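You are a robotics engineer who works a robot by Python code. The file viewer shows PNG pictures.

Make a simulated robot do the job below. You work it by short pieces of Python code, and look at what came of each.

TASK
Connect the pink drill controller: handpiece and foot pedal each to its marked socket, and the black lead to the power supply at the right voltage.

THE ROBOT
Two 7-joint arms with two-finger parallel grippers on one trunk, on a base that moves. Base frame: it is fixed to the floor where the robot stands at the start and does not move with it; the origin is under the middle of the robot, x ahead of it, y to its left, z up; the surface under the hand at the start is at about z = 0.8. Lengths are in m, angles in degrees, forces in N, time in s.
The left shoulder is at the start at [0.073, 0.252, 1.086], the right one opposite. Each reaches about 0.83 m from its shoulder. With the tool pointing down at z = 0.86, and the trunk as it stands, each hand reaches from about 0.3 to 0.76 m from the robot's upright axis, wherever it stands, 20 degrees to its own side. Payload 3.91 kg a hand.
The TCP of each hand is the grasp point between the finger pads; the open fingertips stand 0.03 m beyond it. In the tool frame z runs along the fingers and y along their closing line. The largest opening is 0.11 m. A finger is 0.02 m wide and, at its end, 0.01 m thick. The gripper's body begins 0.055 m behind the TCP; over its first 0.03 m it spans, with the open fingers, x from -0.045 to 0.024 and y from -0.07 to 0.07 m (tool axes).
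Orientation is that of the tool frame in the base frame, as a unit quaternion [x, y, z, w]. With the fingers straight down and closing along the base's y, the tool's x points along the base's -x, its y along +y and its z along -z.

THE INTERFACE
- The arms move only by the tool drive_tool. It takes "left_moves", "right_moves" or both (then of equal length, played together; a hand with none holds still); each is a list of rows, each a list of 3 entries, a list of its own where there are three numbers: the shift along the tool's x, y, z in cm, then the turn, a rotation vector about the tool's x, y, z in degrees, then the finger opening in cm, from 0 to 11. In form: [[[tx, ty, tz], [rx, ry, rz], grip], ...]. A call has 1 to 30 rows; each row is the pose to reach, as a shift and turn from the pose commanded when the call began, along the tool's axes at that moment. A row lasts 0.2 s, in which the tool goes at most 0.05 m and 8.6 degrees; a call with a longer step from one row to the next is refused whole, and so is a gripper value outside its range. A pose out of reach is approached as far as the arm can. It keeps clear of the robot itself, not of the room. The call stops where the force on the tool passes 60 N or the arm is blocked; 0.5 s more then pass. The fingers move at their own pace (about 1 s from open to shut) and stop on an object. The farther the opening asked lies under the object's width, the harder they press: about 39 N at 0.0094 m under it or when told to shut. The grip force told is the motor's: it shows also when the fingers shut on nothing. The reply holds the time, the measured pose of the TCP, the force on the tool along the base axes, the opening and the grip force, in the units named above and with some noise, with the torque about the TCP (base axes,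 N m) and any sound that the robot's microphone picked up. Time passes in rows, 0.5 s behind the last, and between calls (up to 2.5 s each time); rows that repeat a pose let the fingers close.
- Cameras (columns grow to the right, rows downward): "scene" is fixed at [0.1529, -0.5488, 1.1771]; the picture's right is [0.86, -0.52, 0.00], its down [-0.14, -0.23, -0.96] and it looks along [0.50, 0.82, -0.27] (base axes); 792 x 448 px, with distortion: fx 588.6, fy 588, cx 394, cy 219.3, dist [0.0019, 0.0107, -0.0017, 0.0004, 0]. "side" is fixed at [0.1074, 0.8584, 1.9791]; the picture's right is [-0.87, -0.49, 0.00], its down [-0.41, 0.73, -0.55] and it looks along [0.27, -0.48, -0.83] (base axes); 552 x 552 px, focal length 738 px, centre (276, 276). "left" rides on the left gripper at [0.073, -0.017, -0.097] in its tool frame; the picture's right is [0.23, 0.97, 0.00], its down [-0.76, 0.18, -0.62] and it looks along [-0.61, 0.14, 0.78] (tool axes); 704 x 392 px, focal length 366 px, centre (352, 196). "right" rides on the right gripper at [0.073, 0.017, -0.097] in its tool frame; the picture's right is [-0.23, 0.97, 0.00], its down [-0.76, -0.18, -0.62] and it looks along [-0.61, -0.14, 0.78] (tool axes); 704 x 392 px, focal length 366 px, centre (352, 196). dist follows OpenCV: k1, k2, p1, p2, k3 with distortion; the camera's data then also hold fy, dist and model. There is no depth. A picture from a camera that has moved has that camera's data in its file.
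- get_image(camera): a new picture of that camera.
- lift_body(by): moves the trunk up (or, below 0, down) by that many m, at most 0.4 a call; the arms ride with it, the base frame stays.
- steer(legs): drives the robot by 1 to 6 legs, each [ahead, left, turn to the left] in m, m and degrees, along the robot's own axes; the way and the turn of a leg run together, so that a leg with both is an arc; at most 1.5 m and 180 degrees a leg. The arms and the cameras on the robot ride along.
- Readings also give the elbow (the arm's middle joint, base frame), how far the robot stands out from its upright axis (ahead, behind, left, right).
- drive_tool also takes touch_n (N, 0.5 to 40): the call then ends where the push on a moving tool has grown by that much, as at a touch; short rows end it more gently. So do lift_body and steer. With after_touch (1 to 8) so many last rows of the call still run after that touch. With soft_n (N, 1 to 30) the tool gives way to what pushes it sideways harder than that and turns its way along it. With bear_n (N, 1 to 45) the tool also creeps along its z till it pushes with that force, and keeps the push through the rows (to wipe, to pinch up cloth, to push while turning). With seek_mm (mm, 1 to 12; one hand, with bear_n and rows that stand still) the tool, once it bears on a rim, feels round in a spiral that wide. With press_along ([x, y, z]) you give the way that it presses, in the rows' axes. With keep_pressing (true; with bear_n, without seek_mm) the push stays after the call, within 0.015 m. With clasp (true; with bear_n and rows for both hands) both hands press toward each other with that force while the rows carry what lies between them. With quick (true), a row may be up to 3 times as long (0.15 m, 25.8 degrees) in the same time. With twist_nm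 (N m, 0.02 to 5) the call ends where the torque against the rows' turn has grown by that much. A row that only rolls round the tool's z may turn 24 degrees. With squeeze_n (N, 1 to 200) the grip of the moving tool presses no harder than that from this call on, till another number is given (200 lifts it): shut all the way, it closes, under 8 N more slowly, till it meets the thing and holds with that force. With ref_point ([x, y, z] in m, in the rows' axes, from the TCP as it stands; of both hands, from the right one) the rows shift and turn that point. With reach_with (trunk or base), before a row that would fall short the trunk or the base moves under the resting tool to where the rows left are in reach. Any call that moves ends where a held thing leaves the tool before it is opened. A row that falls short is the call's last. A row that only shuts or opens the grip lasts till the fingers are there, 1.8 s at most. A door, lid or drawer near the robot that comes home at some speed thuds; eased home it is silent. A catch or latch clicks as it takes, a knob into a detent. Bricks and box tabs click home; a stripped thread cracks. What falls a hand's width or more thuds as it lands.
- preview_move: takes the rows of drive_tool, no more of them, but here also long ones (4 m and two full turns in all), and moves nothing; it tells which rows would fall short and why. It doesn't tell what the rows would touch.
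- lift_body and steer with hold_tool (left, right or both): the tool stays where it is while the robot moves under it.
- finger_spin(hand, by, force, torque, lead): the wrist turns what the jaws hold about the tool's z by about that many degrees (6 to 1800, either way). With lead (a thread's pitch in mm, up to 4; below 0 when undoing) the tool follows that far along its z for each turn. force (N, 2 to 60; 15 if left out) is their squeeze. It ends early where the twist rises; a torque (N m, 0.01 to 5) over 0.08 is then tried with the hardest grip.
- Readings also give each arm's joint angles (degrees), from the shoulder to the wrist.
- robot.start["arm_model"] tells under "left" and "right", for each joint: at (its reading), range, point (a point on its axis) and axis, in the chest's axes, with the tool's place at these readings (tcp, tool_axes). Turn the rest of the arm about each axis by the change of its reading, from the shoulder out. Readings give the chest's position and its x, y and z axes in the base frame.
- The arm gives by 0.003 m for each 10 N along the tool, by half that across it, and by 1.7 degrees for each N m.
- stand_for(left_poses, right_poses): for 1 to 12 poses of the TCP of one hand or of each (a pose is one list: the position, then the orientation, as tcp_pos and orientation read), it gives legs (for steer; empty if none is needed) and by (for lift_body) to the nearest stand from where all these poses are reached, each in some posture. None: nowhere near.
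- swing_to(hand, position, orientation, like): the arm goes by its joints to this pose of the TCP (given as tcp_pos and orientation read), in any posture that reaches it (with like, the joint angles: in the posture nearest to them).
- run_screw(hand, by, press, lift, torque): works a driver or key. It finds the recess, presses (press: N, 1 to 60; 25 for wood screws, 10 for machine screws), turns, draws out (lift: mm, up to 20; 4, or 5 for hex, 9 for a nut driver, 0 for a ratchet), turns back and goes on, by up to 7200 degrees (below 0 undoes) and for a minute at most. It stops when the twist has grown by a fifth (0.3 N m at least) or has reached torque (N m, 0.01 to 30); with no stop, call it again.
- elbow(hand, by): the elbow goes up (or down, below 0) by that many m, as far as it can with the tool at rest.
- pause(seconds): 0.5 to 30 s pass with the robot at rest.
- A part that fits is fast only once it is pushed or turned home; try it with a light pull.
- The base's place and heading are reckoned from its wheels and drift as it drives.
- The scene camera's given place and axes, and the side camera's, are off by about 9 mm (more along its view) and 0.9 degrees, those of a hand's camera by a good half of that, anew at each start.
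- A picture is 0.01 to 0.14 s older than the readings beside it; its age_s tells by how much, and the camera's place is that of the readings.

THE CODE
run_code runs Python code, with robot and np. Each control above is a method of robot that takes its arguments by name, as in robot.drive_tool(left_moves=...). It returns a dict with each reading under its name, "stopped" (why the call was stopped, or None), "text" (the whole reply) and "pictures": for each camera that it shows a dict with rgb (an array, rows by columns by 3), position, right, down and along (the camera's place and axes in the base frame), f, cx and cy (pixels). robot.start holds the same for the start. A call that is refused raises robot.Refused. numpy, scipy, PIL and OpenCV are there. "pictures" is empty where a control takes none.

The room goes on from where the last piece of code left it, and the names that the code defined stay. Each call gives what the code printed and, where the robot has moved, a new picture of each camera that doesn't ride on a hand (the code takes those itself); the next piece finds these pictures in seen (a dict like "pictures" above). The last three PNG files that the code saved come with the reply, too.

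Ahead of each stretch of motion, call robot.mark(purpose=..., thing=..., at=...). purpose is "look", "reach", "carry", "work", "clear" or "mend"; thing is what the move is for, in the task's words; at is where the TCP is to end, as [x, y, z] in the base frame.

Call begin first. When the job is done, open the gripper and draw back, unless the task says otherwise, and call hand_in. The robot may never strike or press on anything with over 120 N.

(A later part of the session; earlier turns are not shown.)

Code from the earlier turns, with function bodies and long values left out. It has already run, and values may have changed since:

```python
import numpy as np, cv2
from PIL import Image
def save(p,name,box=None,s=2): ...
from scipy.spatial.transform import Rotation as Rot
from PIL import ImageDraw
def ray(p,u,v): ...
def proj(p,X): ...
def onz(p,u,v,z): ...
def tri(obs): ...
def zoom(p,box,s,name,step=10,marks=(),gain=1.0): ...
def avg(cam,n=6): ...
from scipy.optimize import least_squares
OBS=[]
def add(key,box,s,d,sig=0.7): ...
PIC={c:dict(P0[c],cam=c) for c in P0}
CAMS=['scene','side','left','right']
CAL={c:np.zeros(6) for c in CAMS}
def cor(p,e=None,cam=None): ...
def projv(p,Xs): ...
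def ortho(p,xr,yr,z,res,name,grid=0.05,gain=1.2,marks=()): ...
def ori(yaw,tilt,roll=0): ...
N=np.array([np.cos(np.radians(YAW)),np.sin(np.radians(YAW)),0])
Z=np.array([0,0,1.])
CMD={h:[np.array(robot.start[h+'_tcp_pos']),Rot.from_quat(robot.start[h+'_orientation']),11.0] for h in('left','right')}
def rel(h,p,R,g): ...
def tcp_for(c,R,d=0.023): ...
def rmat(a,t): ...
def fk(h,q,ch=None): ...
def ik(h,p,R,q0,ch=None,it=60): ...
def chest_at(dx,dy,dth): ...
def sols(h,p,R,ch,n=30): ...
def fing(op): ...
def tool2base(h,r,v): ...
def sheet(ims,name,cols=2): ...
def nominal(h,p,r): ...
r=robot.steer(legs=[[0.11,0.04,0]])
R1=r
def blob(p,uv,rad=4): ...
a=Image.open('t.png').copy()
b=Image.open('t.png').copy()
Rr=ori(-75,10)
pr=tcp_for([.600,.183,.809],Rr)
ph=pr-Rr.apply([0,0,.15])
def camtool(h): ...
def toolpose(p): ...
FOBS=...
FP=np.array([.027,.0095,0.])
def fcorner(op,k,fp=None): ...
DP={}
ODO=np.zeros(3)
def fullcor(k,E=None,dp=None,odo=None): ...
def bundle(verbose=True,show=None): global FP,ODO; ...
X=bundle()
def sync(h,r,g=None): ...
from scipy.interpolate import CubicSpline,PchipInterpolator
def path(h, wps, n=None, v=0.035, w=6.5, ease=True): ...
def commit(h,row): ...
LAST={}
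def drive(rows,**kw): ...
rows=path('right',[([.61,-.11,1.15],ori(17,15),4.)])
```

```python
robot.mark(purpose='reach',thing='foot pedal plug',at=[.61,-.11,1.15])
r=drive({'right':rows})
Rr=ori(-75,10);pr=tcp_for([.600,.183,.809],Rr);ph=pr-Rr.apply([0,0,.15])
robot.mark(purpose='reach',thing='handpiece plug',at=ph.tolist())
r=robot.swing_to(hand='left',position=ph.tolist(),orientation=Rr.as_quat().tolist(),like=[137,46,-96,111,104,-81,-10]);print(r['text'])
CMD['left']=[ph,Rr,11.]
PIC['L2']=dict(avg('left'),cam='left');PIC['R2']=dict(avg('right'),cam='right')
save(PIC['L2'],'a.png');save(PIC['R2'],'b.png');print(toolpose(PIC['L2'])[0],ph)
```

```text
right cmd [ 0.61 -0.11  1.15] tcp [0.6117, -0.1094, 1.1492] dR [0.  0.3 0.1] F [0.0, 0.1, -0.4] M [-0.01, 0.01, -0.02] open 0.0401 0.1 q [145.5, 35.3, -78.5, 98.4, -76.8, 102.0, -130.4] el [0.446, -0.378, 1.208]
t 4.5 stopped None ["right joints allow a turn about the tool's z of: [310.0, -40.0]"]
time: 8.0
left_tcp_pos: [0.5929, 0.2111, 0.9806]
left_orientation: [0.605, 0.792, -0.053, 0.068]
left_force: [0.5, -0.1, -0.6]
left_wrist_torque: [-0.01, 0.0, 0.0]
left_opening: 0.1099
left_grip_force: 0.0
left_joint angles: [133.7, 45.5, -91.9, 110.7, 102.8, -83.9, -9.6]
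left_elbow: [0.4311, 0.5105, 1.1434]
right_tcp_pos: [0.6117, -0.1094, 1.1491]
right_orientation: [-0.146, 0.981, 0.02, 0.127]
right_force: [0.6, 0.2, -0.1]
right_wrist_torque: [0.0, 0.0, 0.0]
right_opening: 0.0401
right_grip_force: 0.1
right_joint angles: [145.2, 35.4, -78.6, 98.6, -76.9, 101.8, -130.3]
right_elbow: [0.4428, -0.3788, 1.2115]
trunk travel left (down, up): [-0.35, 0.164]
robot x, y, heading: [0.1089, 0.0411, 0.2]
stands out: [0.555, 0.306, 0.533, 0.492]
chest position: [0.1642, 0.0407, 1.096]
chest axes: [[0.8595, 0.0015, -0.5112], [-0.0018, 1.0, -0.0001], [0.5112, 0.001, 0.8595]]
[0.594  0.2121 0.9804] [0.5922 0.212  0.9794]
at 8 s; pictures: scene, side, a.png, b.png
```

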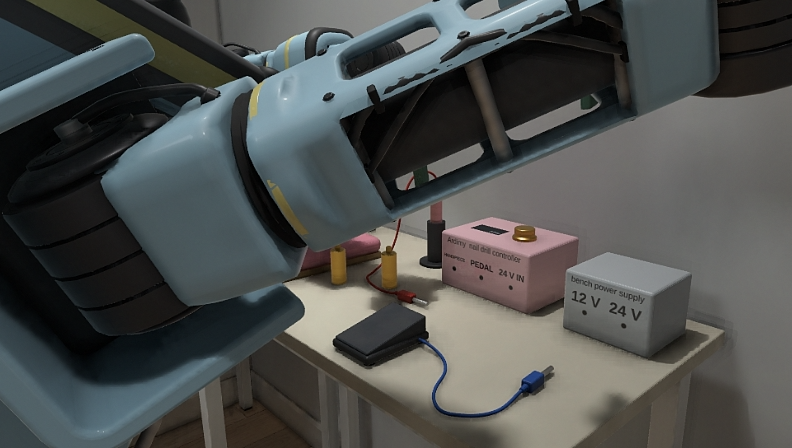

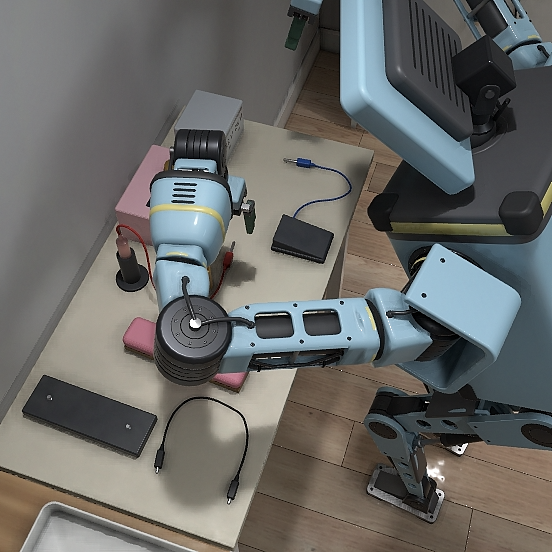

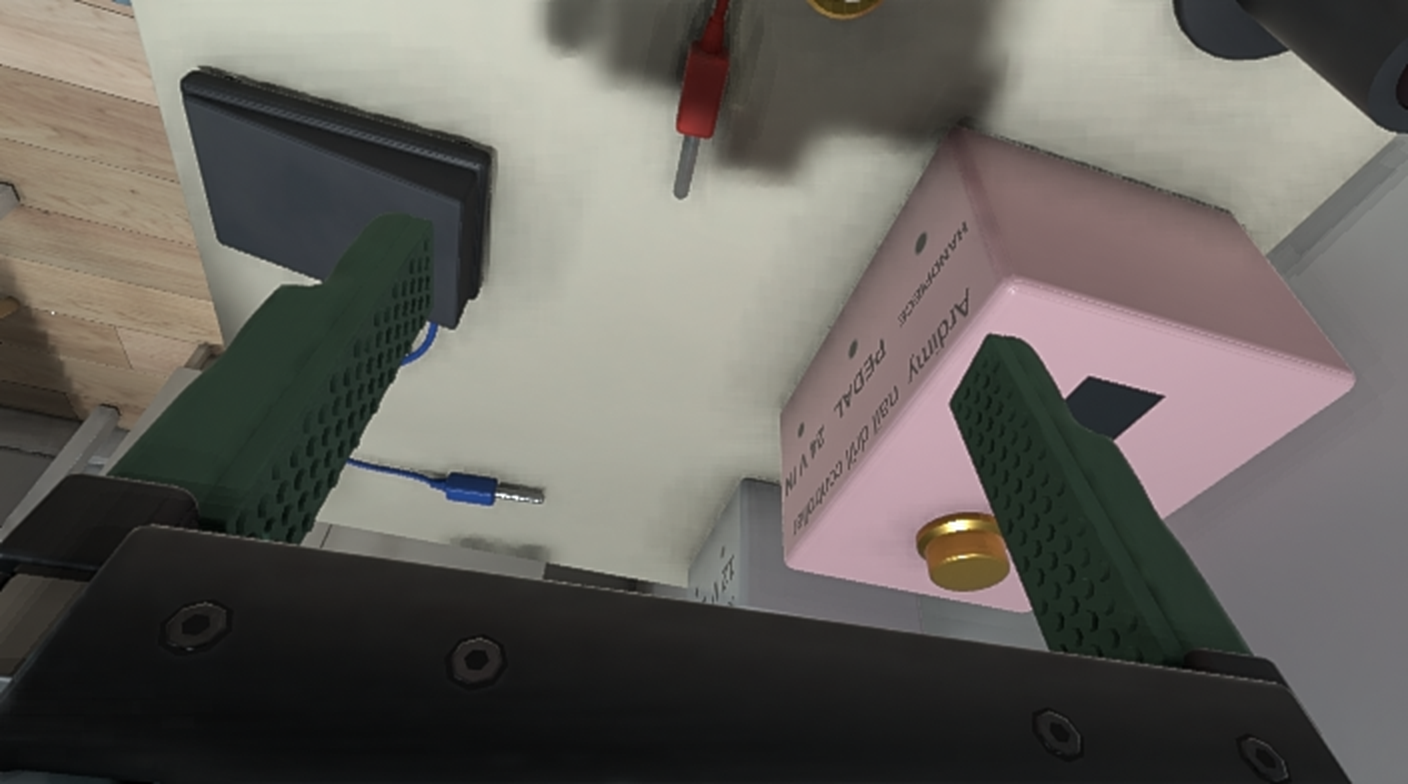

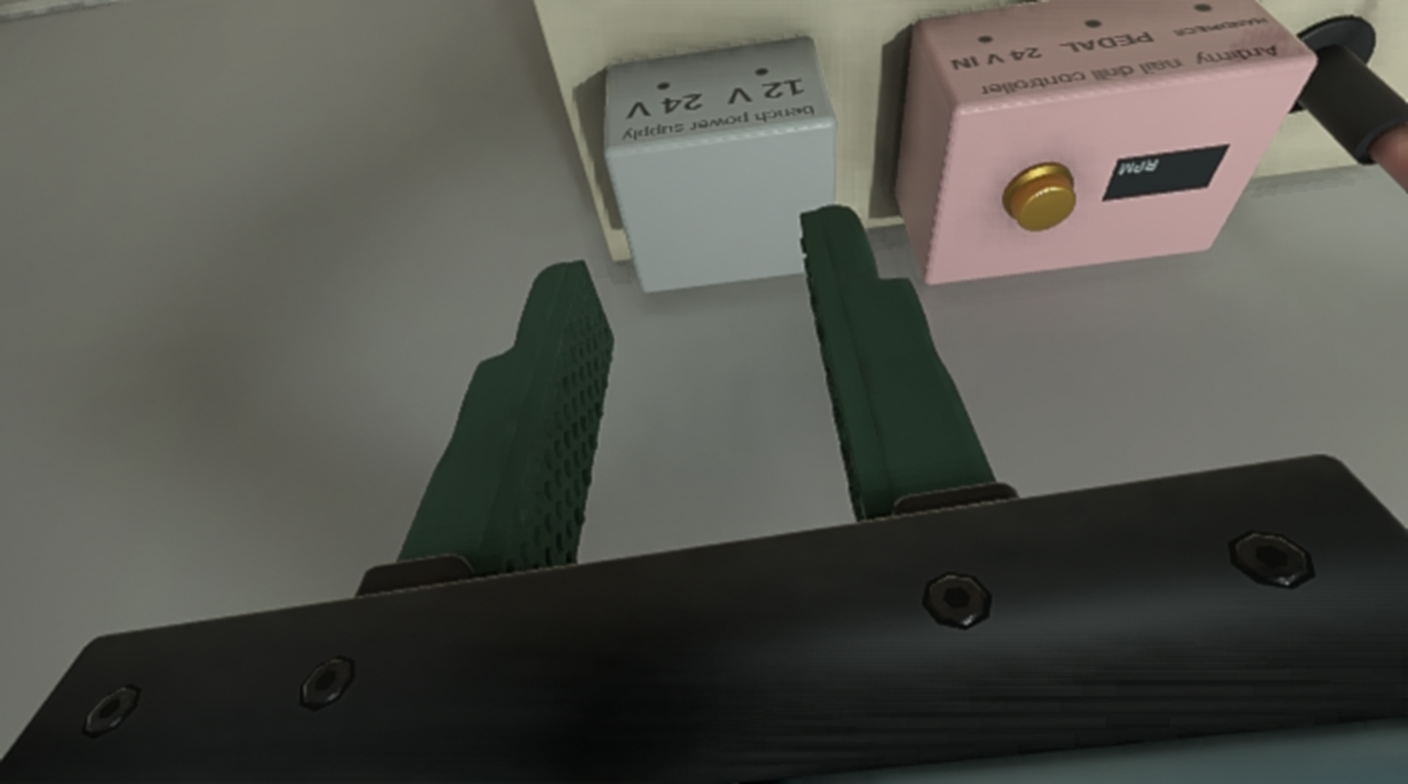

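```python
for key,d in(('R2',dict(H=(1202,8.5),PD=(1093,23),IN=(985,39),V12=(762,72),V24=(663,86))),('L2',dict(H=(921,243),PD=(853,349),IN=(801,430),V12=(723,552)))):
    for n,(x,y) in d.items():
        if key=='R2' and n=='H': OBS.append((n,key,x/2,y/2,.7));continue
        u,v=blob(PIC[key],(x/2,y/2),7 if key=='L2' and n in('H','PD') else 5);OBS.append((n,key,u,v,.3));print(key,n,round(u,2),round(v,2),proj(cor(PIC[key]),X[n]))
add('L2',(0,0),2,dict(dBL=(1165,396),dFL=(1088,375),btip=(544,496),rtip=(681,197),pBL=(461,201),pBR=(455,330)),.8)
add('R2',(0,0),2,dict(dFR=(1116,159),dFL=(1229,144),dBL=(1209,187),dBR=(1102,202)),.7)
FOBS+=[('right',.04,0,292.2,130.2),('right',.04,1,307.3,170),('right',.04,2,400.2,106.7)]
X=bundle()
zoom(PIC['L2'],(300,0,400,110),9,'a.png',gain=1.4)
```

```text
R2 PD 546.56 11.87 [547.487   11.7402]
R2 IN 492.68 19.65 [494.1491  19.4803]
R2 V12 380.85 35.89 [383.1208  35.714 ]
R2 V24 331.74 43.06 [334.4571  42.8553]
L2 H 460.51 121.61 [463.3936 118.7749]
L2 PD 426.57 174.59 [428.5948 172.4577]
L2 IN 400.57 215.04 [402.0685 213.3332]
L2 V12 361.43 276.05 [362.4357 274.6258]
scene [ -1.8562   4.2575 -10.7457] [ 0.328  -0.9599  0.6228]
side [-0.6126 -1.5085 -8.2883] [ 0.2206 -0.2235 -0.1732]
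left [-0.9103 -3.5554 -4.4018] [ 0.3706 -0.4043  0.1314]
right [1.102  1.8921 0.6203] [-0.3516 -0.2538 -0.0248]
odo [-0.0002  0.0015 -0.0004] finger [0.0273 0.0095 0.0007] [0.0017 0.0001 0.0003] cost 34.630608585568666
L1 [-0.1 -0.1 -0.2] [-0.01  0.03 -0.01]
L2 [-0.1  0.2  0.2] [ 0.01  0.   -0.01]
R1 [ 0.2 -0.4 -0. ] [-0.04 -0.03 -0.04]
R2 [ 0.   0.2 -0.3] [-0.02  0.01  0.04]
left [ 0.1 -0.   0. ] [ 0.   -0.03 -0.01]
right [-0.1  0.1  0.3] [ 0.01 -0.    0.01]
Atip [0.3475 0.591  0.8077] [1.3 1.4 3.2] maxres 0.2
Btip [0.4762 0.6058 0.8064] [1.4 1.3 3. ] maxres 0.2
H [0.6901 0.1856 0.8377] [0.8 0.6 1.8] maxres 0.4
IN [0.7122 0.0716 0.8378] [0.8 0.7 1.8] maxres 0.1
PD [0.7011 0.1287 0.8378] [0.8 0.7 1.8] maxres 0.2
V12 [ 0.7361 -0.0503  0.8377] [0.9 0.8 1.8] maxres 0.1
V24 [ 0.7468 -0.1053  0.8377] [1.  0.9 1.8] maxres 0.3
b1 [0.6052 0.2542 0.8716] [0.9 0.9 2.2] maxres 1.1
b2 [0.5415 0.3183 0.8716] [0.9 0.8 1.9] maxres 1.4
btip [ 0.6321 -0.0976  0.8086] [1.  1.  1.9] maxres 1.4
dBL [0.762  0.2065 0.8973] [1.  0.7 1.8] maxres 0.8
dBR [0.7734 0.1483 0.8977] [1.1 0.7 1.9] maxres 0.4
dFL [0.7342 0.2011 0.897 ] [0.9 0.7 1.8] maxres 0.9
dFR [0.7455 0.1427 0.8967] [1.  0.7 1.9] maxres 0.6
pBL [0.5339 0.1184 0.8377] [0.7 0.8 1.8] maxres 0.6
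pBR [0.5473 0.054  0.8384] [0.8 0.9 1.8] maxres 0.6
pin1 [0.5587 0.5677 0.8239] [1.4 1.1 2.5] maxres 1.1
pin2 [0.707  0.5908 0.8232] [2.4 1.8 2.8] maxres 0.7
rtip [0.6094 0.1421 0.8092] [0.8 0.7 1.9] maxres 0.6
tL [0.3072 0.6433 0.7991] [1.3 1.5 2.6] maxres 0.4
tR [ 0.4749 -0.2238  0.7992] [1.5 2.5 2.7] maxres 0.7
at 8 s; pictures: a.png
```

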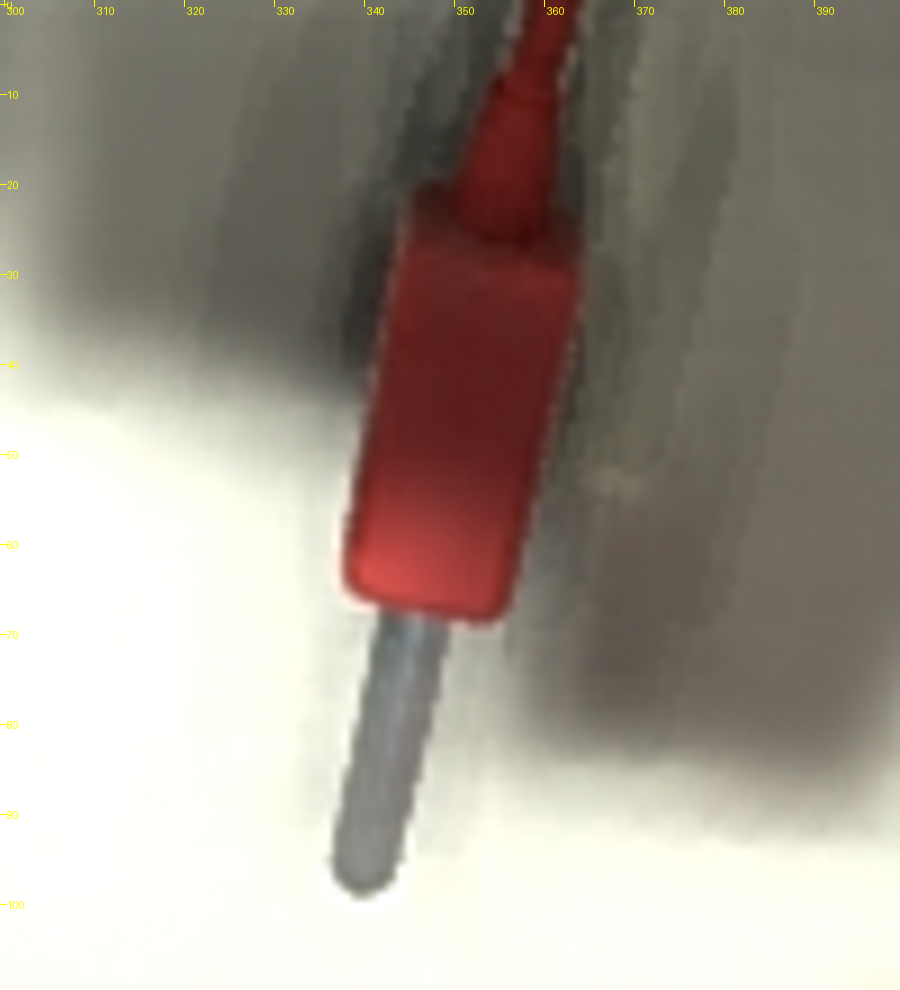

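```python
def plugpts(c,R,dim):
    L,W,Hh,PL=dim;d={}
    for a,sa in(('f',1),('r',-1)):
        for b,sb in(('l',1),('r',-1)):
            for e,se in(('t',1),('b',-1)): d[a+b+e]=c+R.apply([sa*L/2,sb*W/2,se*Hh/2])
    d['tip']=c+R.apply([L/2+PL,0,0]);d['base']=c+R.apply([L/2,0,0]);d['tail']=c+R.apply([-L/2-.012,0,0]);return d
def fitplug(obs,c0,yaw0,dim0,fixdim=False,zprior=None):
    def f(x):
        d=plugpts(x[:3],Rot.from_euler('ZYX',x[3:6]),x[6:])
        r=[(proj(p,d[n])-[u,v])/.6 for p,n,u,v in obs]
        r+=[x[4:6]/[.05,.05],(x[6:]-dim0)/(.0001 if fixdim else .005)]
        if zprior: r.append([(x[2]-zprior)/.0007])
        return np.concatenate(r)
    s=least_squares(f,np.r_[c0,np.radians(yaw0),0,0,dim0],x_scale=.01,loss='soft_l1');x=s.x
    print('c',x[:3],'ypr',np.degrees(x[3:6]).round(1),'dim',x[6:],'cost',round(s.cost,1));return x[:3],Rot.from_euler('ZYX',x[3:6]),x[6:]
def ob(key,box,s,d):
    p=fullcor(key) if isinstance(key,str) else key
    return [(p,n,box[0]+x/s,box[1]+y/s) for n,(x,y) in d.items()]
# plug points to -y: its left is +x (far side)
o=ob('L2',(300,0),9,dict(rrt=(406,250),rlt=(584,275),flt=(508,630),frt=(338,598),tip=(362,888)))
o+=ob('R1',(370,0),6,dict(frt=(238,193),rrt=(376,122),rlt=(403,180),flt=(268,254),frb=(237,178),rrb=(370,103),tip=(111,292)))
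o+=ob('L1',(25,105),10,dict(frt=(332,208),rrt=(572,192),rlt=(622,292),flt=(390,300),frb=(395,152),rrb=(622,143),tip=(136,238)))
o+=ob('scene',(320,280),6,dict(rrt=(462,75),rlt=(495,58),flt=(577,85),frt=(548,103),frb=(546,143),rrb=(464,115),tip=(650,143)))
rc,rR,JD=fitplug(o,[.6,.18,.808],-75,[.03,.014,.014,.03])
def drawplug(p,c,R,dim,box,s,name,gain=1.3,marks=()):
    zoom(p,box,s,name,gain=gain,marks=[proj(p,m)-.5 for m in marks]);im=Image.open(name);dr=ImageDraw.Draw(im);d=plugpts(c,R,dim)
    q={n:tuple((proj(p,v)-box[:2])*s) for n,v in d.items()};ks=[k for k in q if len(k)==3 and k!='tip']
    for a in ks:
        for b in ks:
            if sum(i!=j for i,j in zip(a,b))==1: dr.line([q[a],q[b]],fill=(0,255,255))
    dr.line([q['base'],q['tip']],fill=(255,255,0));im.save(name);return im
def around(p,c,w,hh=None):
    u,v=proj(p,c).astype(int);hh=hh or w;return (int(u-w),int(v-hh),int(u+w),int(v+hh))
sheet([drawplug(fullcor(k),rc,rR,JD,around(fullcor(k),rc+rR.apply([.012,0,0]),w),s,'a.png').copy() for k,w,s in(('L2',50,5),('R1',31,8),('L1',35,7),('scene',25,10))],'a.png')
```

```text
c [0.5973 0.1848 0.8088] ypr [-73.9  -0.1  -0. ] dim [0.0286 0.0132 0.0119 0.0306] cost 9.7
at 8 s; pictures: a.png
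```

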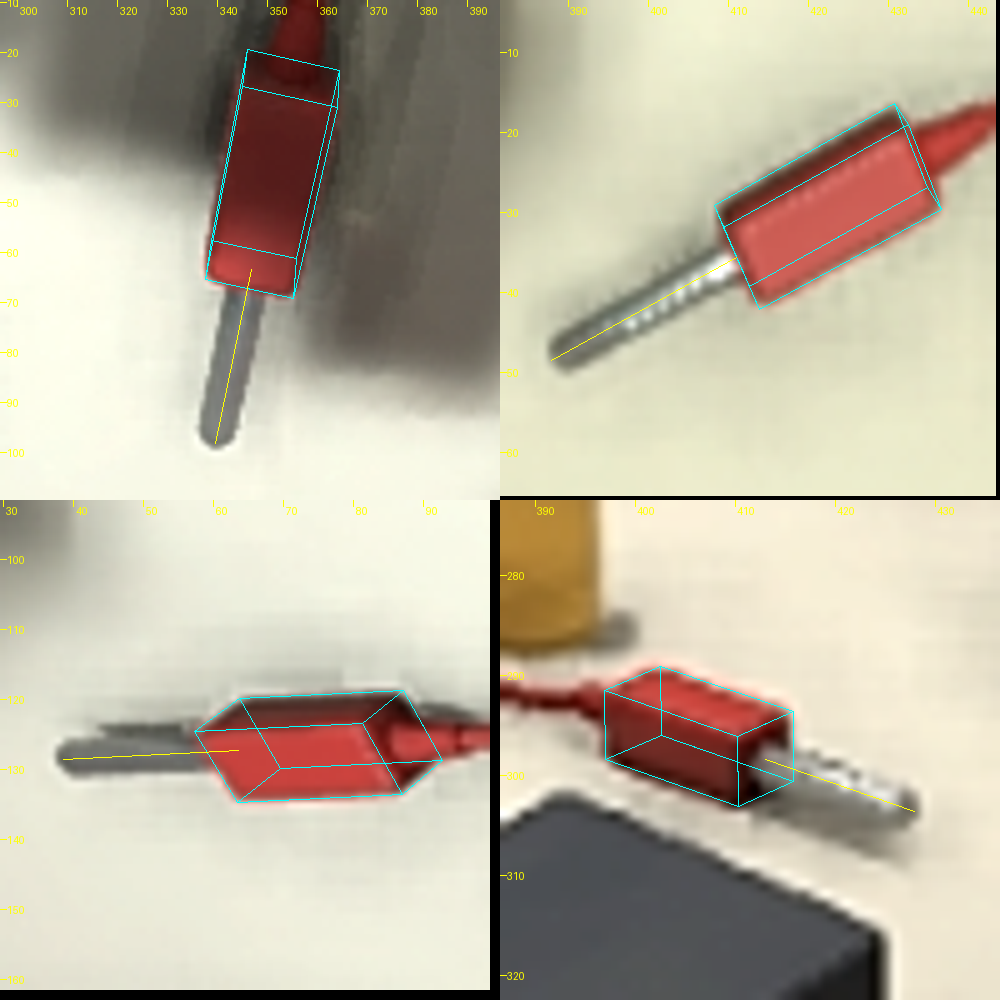

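```python
Rr=ori(-73.9,10);pr=tcp_for(rc+rR.apply([-.002,0,0]),Rr,.0232);print(pr)
robot.mark(purpose='reach',thing='handpiece plug',at=pr.tolist())
rows=path('left',[(pr-Rr.apply([0,0,.016]),Rr,3.4)],n=8)
for k,w in enumerate(rows): w[2]=max(3.4,11-2.0*(k+1))
r=drive({'left':rows})
PIC['L3']=dict(avg('left'),cam='left');print(toolpose(PIC['L3'])[0])
S=cor(dict(avg('scene'),cam='scene'))
tp,tR=toolpose(PIC['L3']);fm=[tp+tR.apply(fcorner(.034,k)) for k in range(4)]
save(PIC['L3'],'a.png')
drawplug(fullcor('L3'),rc,rR,JD,(280,80,440,260),5,'b.png',marks=fm)
drawplug(S,rc,rR,JD,(360,240,450,320),10,'c.png',marks=fm)
```

```text
[0.5957 0.1906 0.8316]
left cmd [0.5949 0.1932 0.8474] tcp [0.595, 0.1932, 0.8471] dR [ 0.1 -0.1  0.1] F [-0.2, 0.7, -0.4] M [-0.01, 0.01, -0.01] open 0.034 0.0 q [121.6, 42.6, -100.0, 111.2, 88.0, -70.9, -5.4] el [0.447, 0.4962, 1.0858]
t 10.1 stopped None ["left joints allow a turn about the tool's z of: [160.0, -170.0]"]
[0.5959 0.193  0.8466]
at 10 s; pictures: scene, side, a.png, b.png, c.png
```

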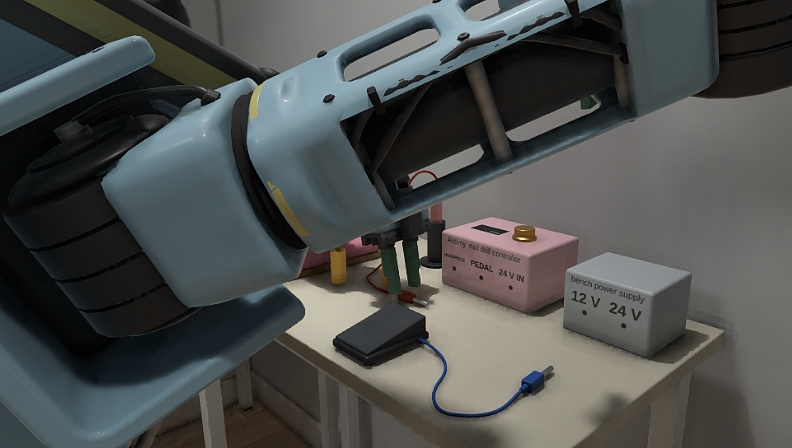

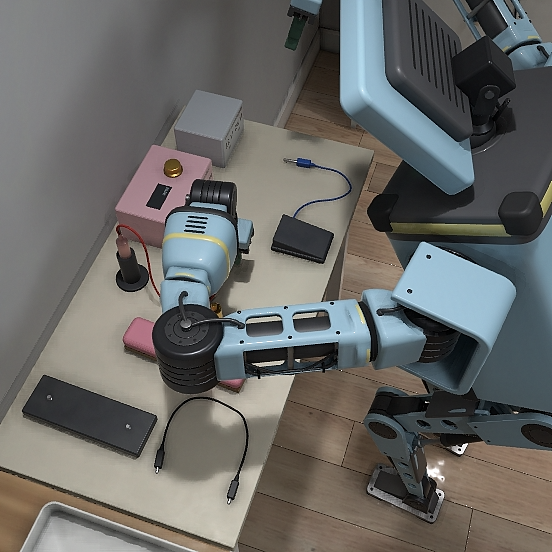

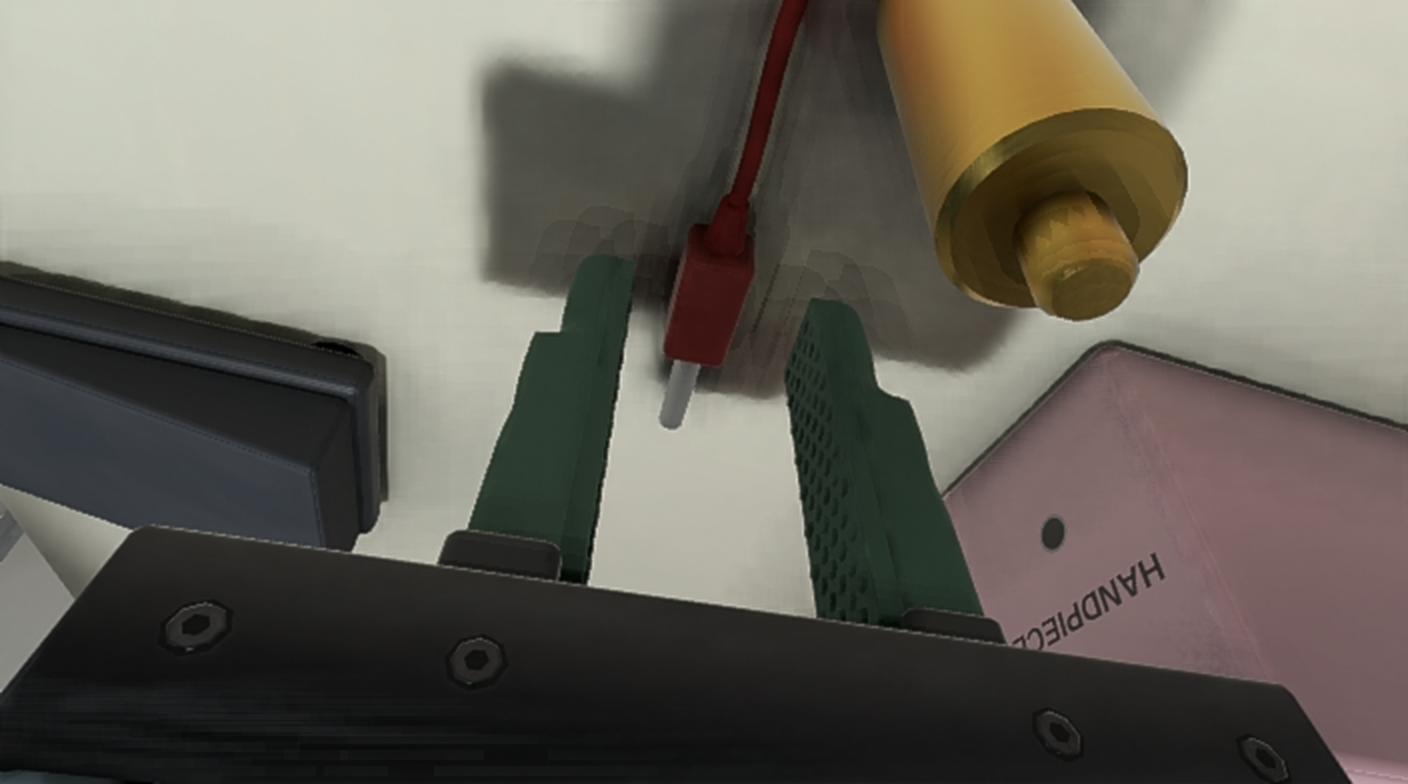

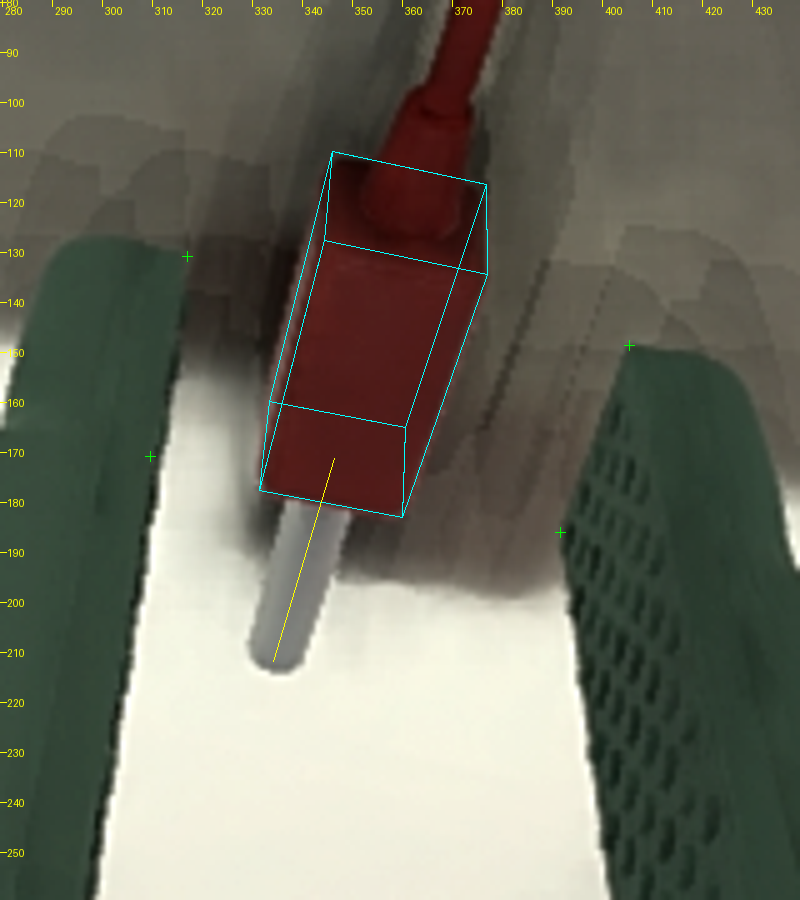

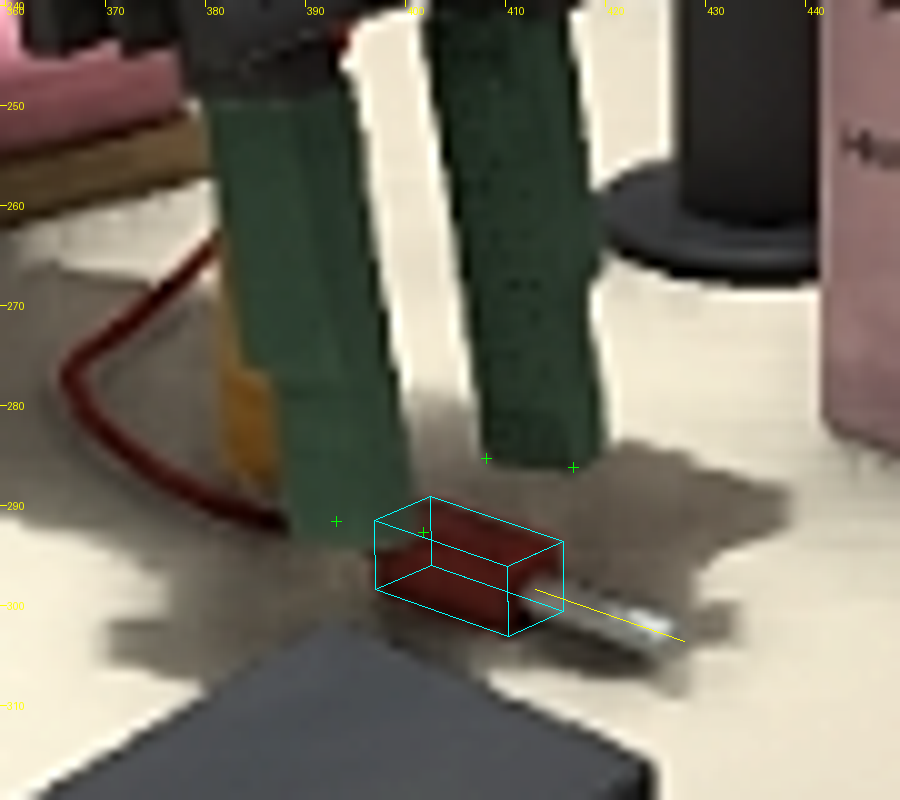

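```python
pr2=pr+[-.0005,0,.0007]
r=drive({'left':path('left',[(pr2,Rr,3.4)],n=4)},touch_n=5)
if r['stopped'] is None:
    r=drive({'left':[[[0,0,0],[0,0,0],0.]]})
PIC['L4']=dict(avg('left'),cam='left');print(toolpose(PIC['L4'])[0])
S=cor(dict(avg('scene'),cam='scene'))
tp,tR=toolpose(PIC['L4']);fm=[tp+tR.apply(fcorner(r['left_opening'],k)) for k in range(4)]
drawplug(fullcor('L4'),rc,rR,JD,(280,90,440,290),5,'b.png',marks=fm,gain=1.6)
drawplug(S,rc,rR,JD,(360,240,450,320),10,'c.png',marks=fm)
```

```text
left cmd [0.5952 0.1906 0.8323] tcp [0.5942, 0.1899, 0.8319] dR [ 0.1 -0.1  0.1] F [-0.1, 0.2, 0.4] M [-0.02, 0.0, 0.01] open 0.034 0.1 q [120.1, 42.0, -100.6, 110.5, 86.4, -69.7, -5.1] el [0.4469, 0.4916, 1.0767]
t 11.3 stopped None ["left joints allow a turn about the tool's z of: [160.0, -180.0]"]
left cmd [0.5952 0.1906 0.8323] tcp [0.5943, 0.19, 0.8318] dR [ 0.1 -0.1  0.1] F [0.8, 0.2, 0.8] M [0.01, 0.0, 0.03] open 0.0134 39.2 q [120.1, 42.0, -100.6, 110.5, 86.4, -69.7, -5.2] el [0.4469, 0.4916, 1.0767]
t 11.8 stopped None ["left joints allow a turn about the tool's z of: [160.0, -180.0]"]
[0.5962 0.1909 0.8331]
at 12 s; pictures: scene, side, b.png, c.png
```

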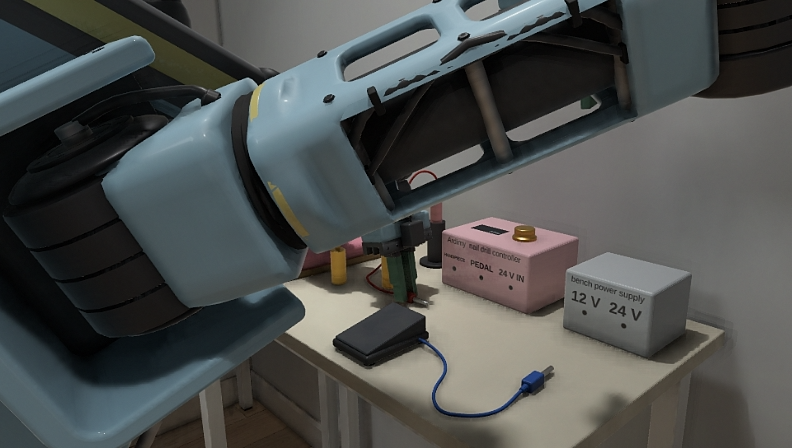

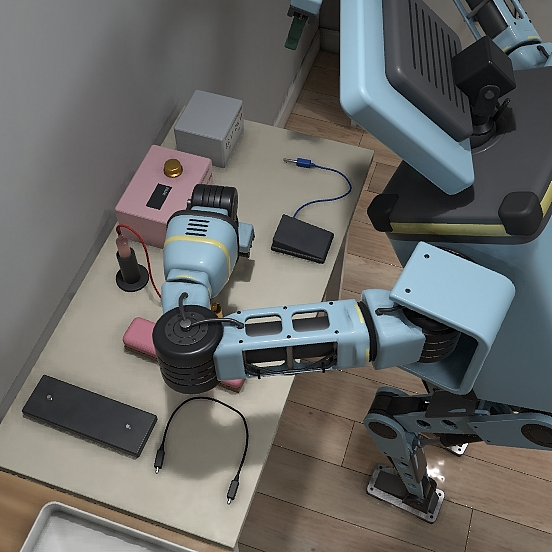

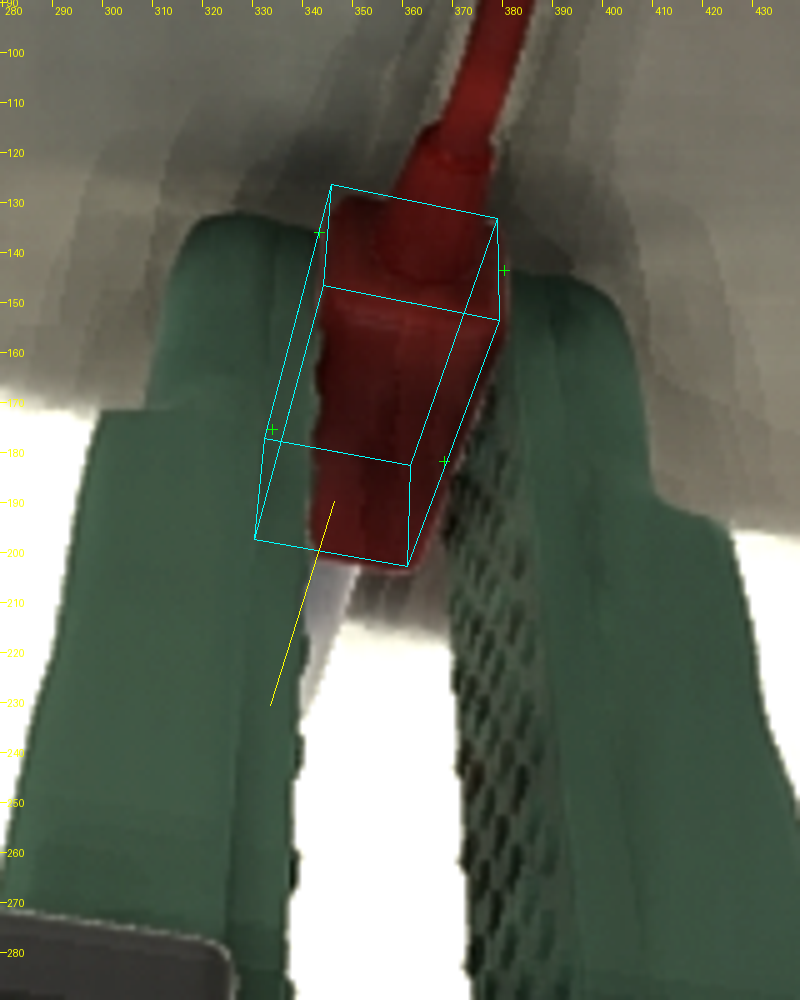

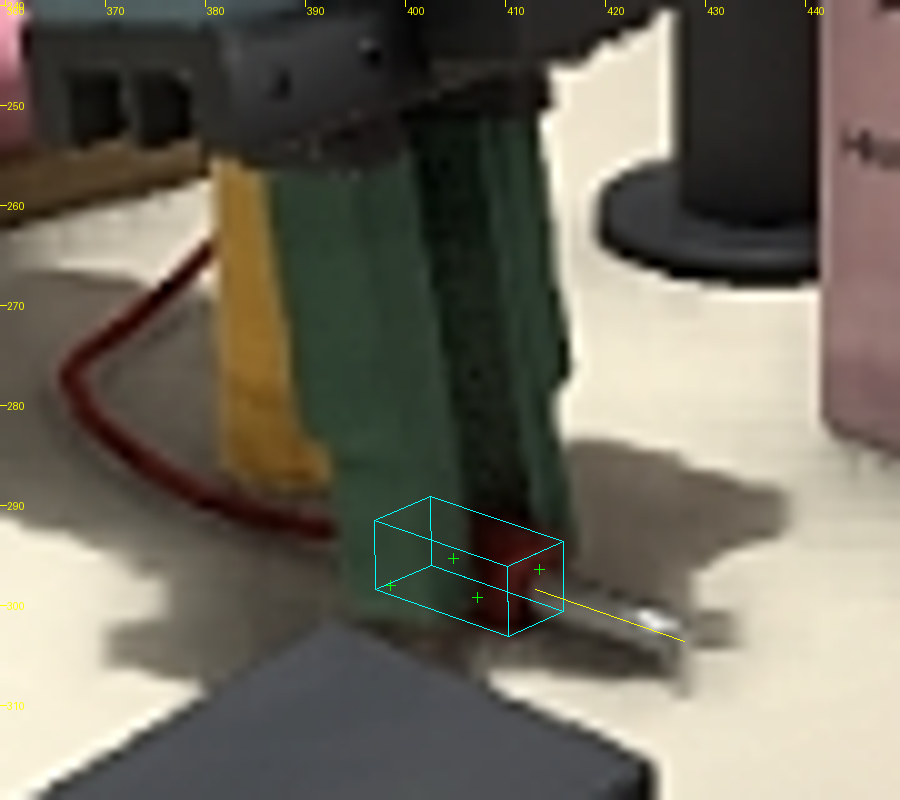

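```python
from scipy.optimize import minimize
ZT=.802
def resample(Pp,n):
    Pp=np.array(Pp,float);s=np.r_[0,np.cumsum(np.linalg.norm(np.diff(Pp,axis=0),axis=1))];f=CubicSpline(s,Pp);Q=f(np.linspace(0,s[-1],400))
    s=np.r_[0,np.cumsum(np.linalg.norm(np.diff(Q,axis=0),axis=1))];t=np.linspace(0,s[-1],n+1);return np.stack([np.interp(t,s,Q[:,i]) for i in range(3)],1),s[-1]
def rod(Q,l,ends,Lg,cyl=()):
    # unit weight per length; EI=Lg^3
    (a,da),(b,db)=ends;EI=Lg**3;ks=4e3;kc=300.
    def E(x,out=False):
        Y=np.vstack([a-da*l,a,x.reshape(-1,3),b,b-db*l]);g=np.zeros_like(Y)
        d=np.diff(Y,axis=0);n=np.linalg.norm(d,axis=1);e=.5*ks*((n-l)**2).sum();t=ks*((n-l)/n)[:,None]*d;g[1:]+=t;g[:-1]-=t
        c=Y[2:]-2*Y[1:-1]+Y[:-2];k=EI/l**3;e+=.5*k*(c*c).sum();g[2:]+=k*c;g[1:-1]-=2*k*c;g[:-2]+=k*c
        e+=l*Y[:,2].sum();g[:,2]+=l
        pz=np.clip(ZT+.002-Y[:,2],0,None);e+=.5*kc*(pz**2).sum();g[:,2]-=kc*pz;F=[]
        for (cx,cy,rr,hh) in cyl:
            dd=Y[:,:2]-[cx,cy];rn=np.linalg.norm(dd,axis=1);pr_=rr+.002-rn;pt=hh+.002-Y[:,2];m=(pr_>0)&(pt>0);sd=m&(pr_<pt);tp_=m&~sd
            e+=.5*kc*((pr_[sd]**2).sum()+(pt[tp_]**2).sum());fs=kc*(pr_[sd]/rn[sd])[:,None]*dd[sd];g[sd,:2]-=fs;g[tp_,2]-=kc*pt[tp_]
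            F.append((np.linalg.norm(fs.sum(0)).round(3),Y[sd,2].mean().round(3) if sd.any() else None))
        return (Y[1:-1],F) if out else (e*1e3,g[2:-2].ravel()*1e3)
    s=minimize(E,Q[1:-1].ravel(),jac=True,method='L-BFGS-B',options=dict(maxiter=6000,maxfun=8000,ftol=1e-14,gtol=1e-6));return E(s.x,True)
red0=[(0.737,0.309,0.945),(0.737,0.309,0.961),(0.729,0.311,0.974),(0.715,0.311,0.981),(0.694,0.311,0.974),(0.679,0.314,0.953),(0.672,0.321,0.918),(0.667,0.329,0.870),(0.653,0.332,0.834),(0.627,0.329,0.811),(0.604,0.320,0.805),(0.587,0.301,0.804),(0.58,0.273,0.804),(0.583,0.239,0.806),rc+rR.apply([-.026,0,0])]
Q0,Lr=resample(red0,40);print(Lr);cyl=[(.6052,.2555,.0125,.862),(.6052,.2555,.005,.873),(.5415,.3183,.0125,.862)]
import io
def topside(Qs,name,pts=()):
    im=Image.new('RGB',(1500,750),'white');d=ImageDraw.Draw(im);cols=['black','red','blue','green','orange','purple','gray']
    f1=lambda p:((.40-p[1])*2400,(.78-p[0])*2400);f2=lambda p:(750+(.40-p[1])*2400,(1.05-p[2])*2400)
    for cx,cy,rr,hh in cyl:
        d.ellipse([*f1((cx+rr,cy+rr)),*f1((cx-rr,cy-rr))],outline='brown');d.rectangle([*f2((0,cy+rr,hh)),*f2((0,cy-rr,ZT))],outline='brown')
    for Q,c in zip(Qs,cols): d.line([f1(p) for p in Q],fill=c,width=3);d.line([f2(p) for p in Q],fill=c,width=3)
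    im.save(name)
outs=[Q0]
for Lg in(.025,.035,.05):
    Q,F=rod(Q0,Lr/40,((Q0[0],Z),(Q0[-1],-rR.apply([1,0,0]))),Lg,cyl);print(Lg,Q[:,2].max(),F);outs.append(Q)
topside(outs,'a.png')
for Lg,nm in((.03,'b.png'),(.045,'c.png')):
    Q=Q0;outs=[Q0];c1=X['H']-.051*N
    for s in np.linspace(0,1.6,17):
        yw=np.radians(-73.9+85*min(s,1));dv=np.array([np.cos(yw),np.sin(yw),0]);c=rc+(c1-rc)*min(s,1)+N*max(0,s-1)*.06
        Q,F=rod(Q,Lr/40,((Q0[0],Z),(c-.026*dv,-dv)),Lg,cyl)
        if round(s*10)%4==0: outs.append(Q);print(Lg,round(s,1),F)
    topside(outs,nm)
```

```text
0.4016401776157563
0.025 0.945 [(np.float64(0.0), None), (np.float64(0.0), None), (np.float64(0.0), None)]
0.035 0.9457575685499825 [(np.float64(0.0), None), (np.float64(0.0), None), (np.float64(0.0), None)]
0.05 0.9538361850254203 [(np.float64(0.0), None), (np.float64(0.0), None), (np.float64(0.0), None)]
0.03 0.0 [(np.float64(0.0), None), (np.float64(0.0), None), (np.float64(0.0), None)]
0.03 0.4 [(np.float64(0.0), None), (np.float64(0.0), None), (np.float64(0.0), None)]
0.03 0.8 [(np.float64(0.0), None), (np.float64(0.0), None), (np.float64(0.0), None)]
0.03 1.2 [(np.float64(0.0), None), (np.float64(0.0), None), (np.float64(0.0), None)]
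0.03 1.6 [(np.float64(0.005), np.float64(0.804)), (np.float64(0.0), None), (np.float64(0.0), None)]
0.045 0.0 [(np.float64(0.0), None), (np.float64(0.0), None), (np.float64(0.0), None)]
0.045 0.4 [(np.float64(0.0), None), (np.float64(0.0), None), (np.float64(0.0), None)]
0.045 0.8 [(np.float64(0.0), None), (np.float64(0.0), None), (np.float64(0.0), None)]
0.045 1.2 [(np.float64(0.0), None), (np.float64(0.0), None), (np.float64(0.0), None)]
0.045 1.6 [(np.float64(0.004), np.float64(0.804)), (np.float64(0.0), None), (np.float64(0.0), None)]
at 12 s; pictures: a.png, b.png, c.png
```

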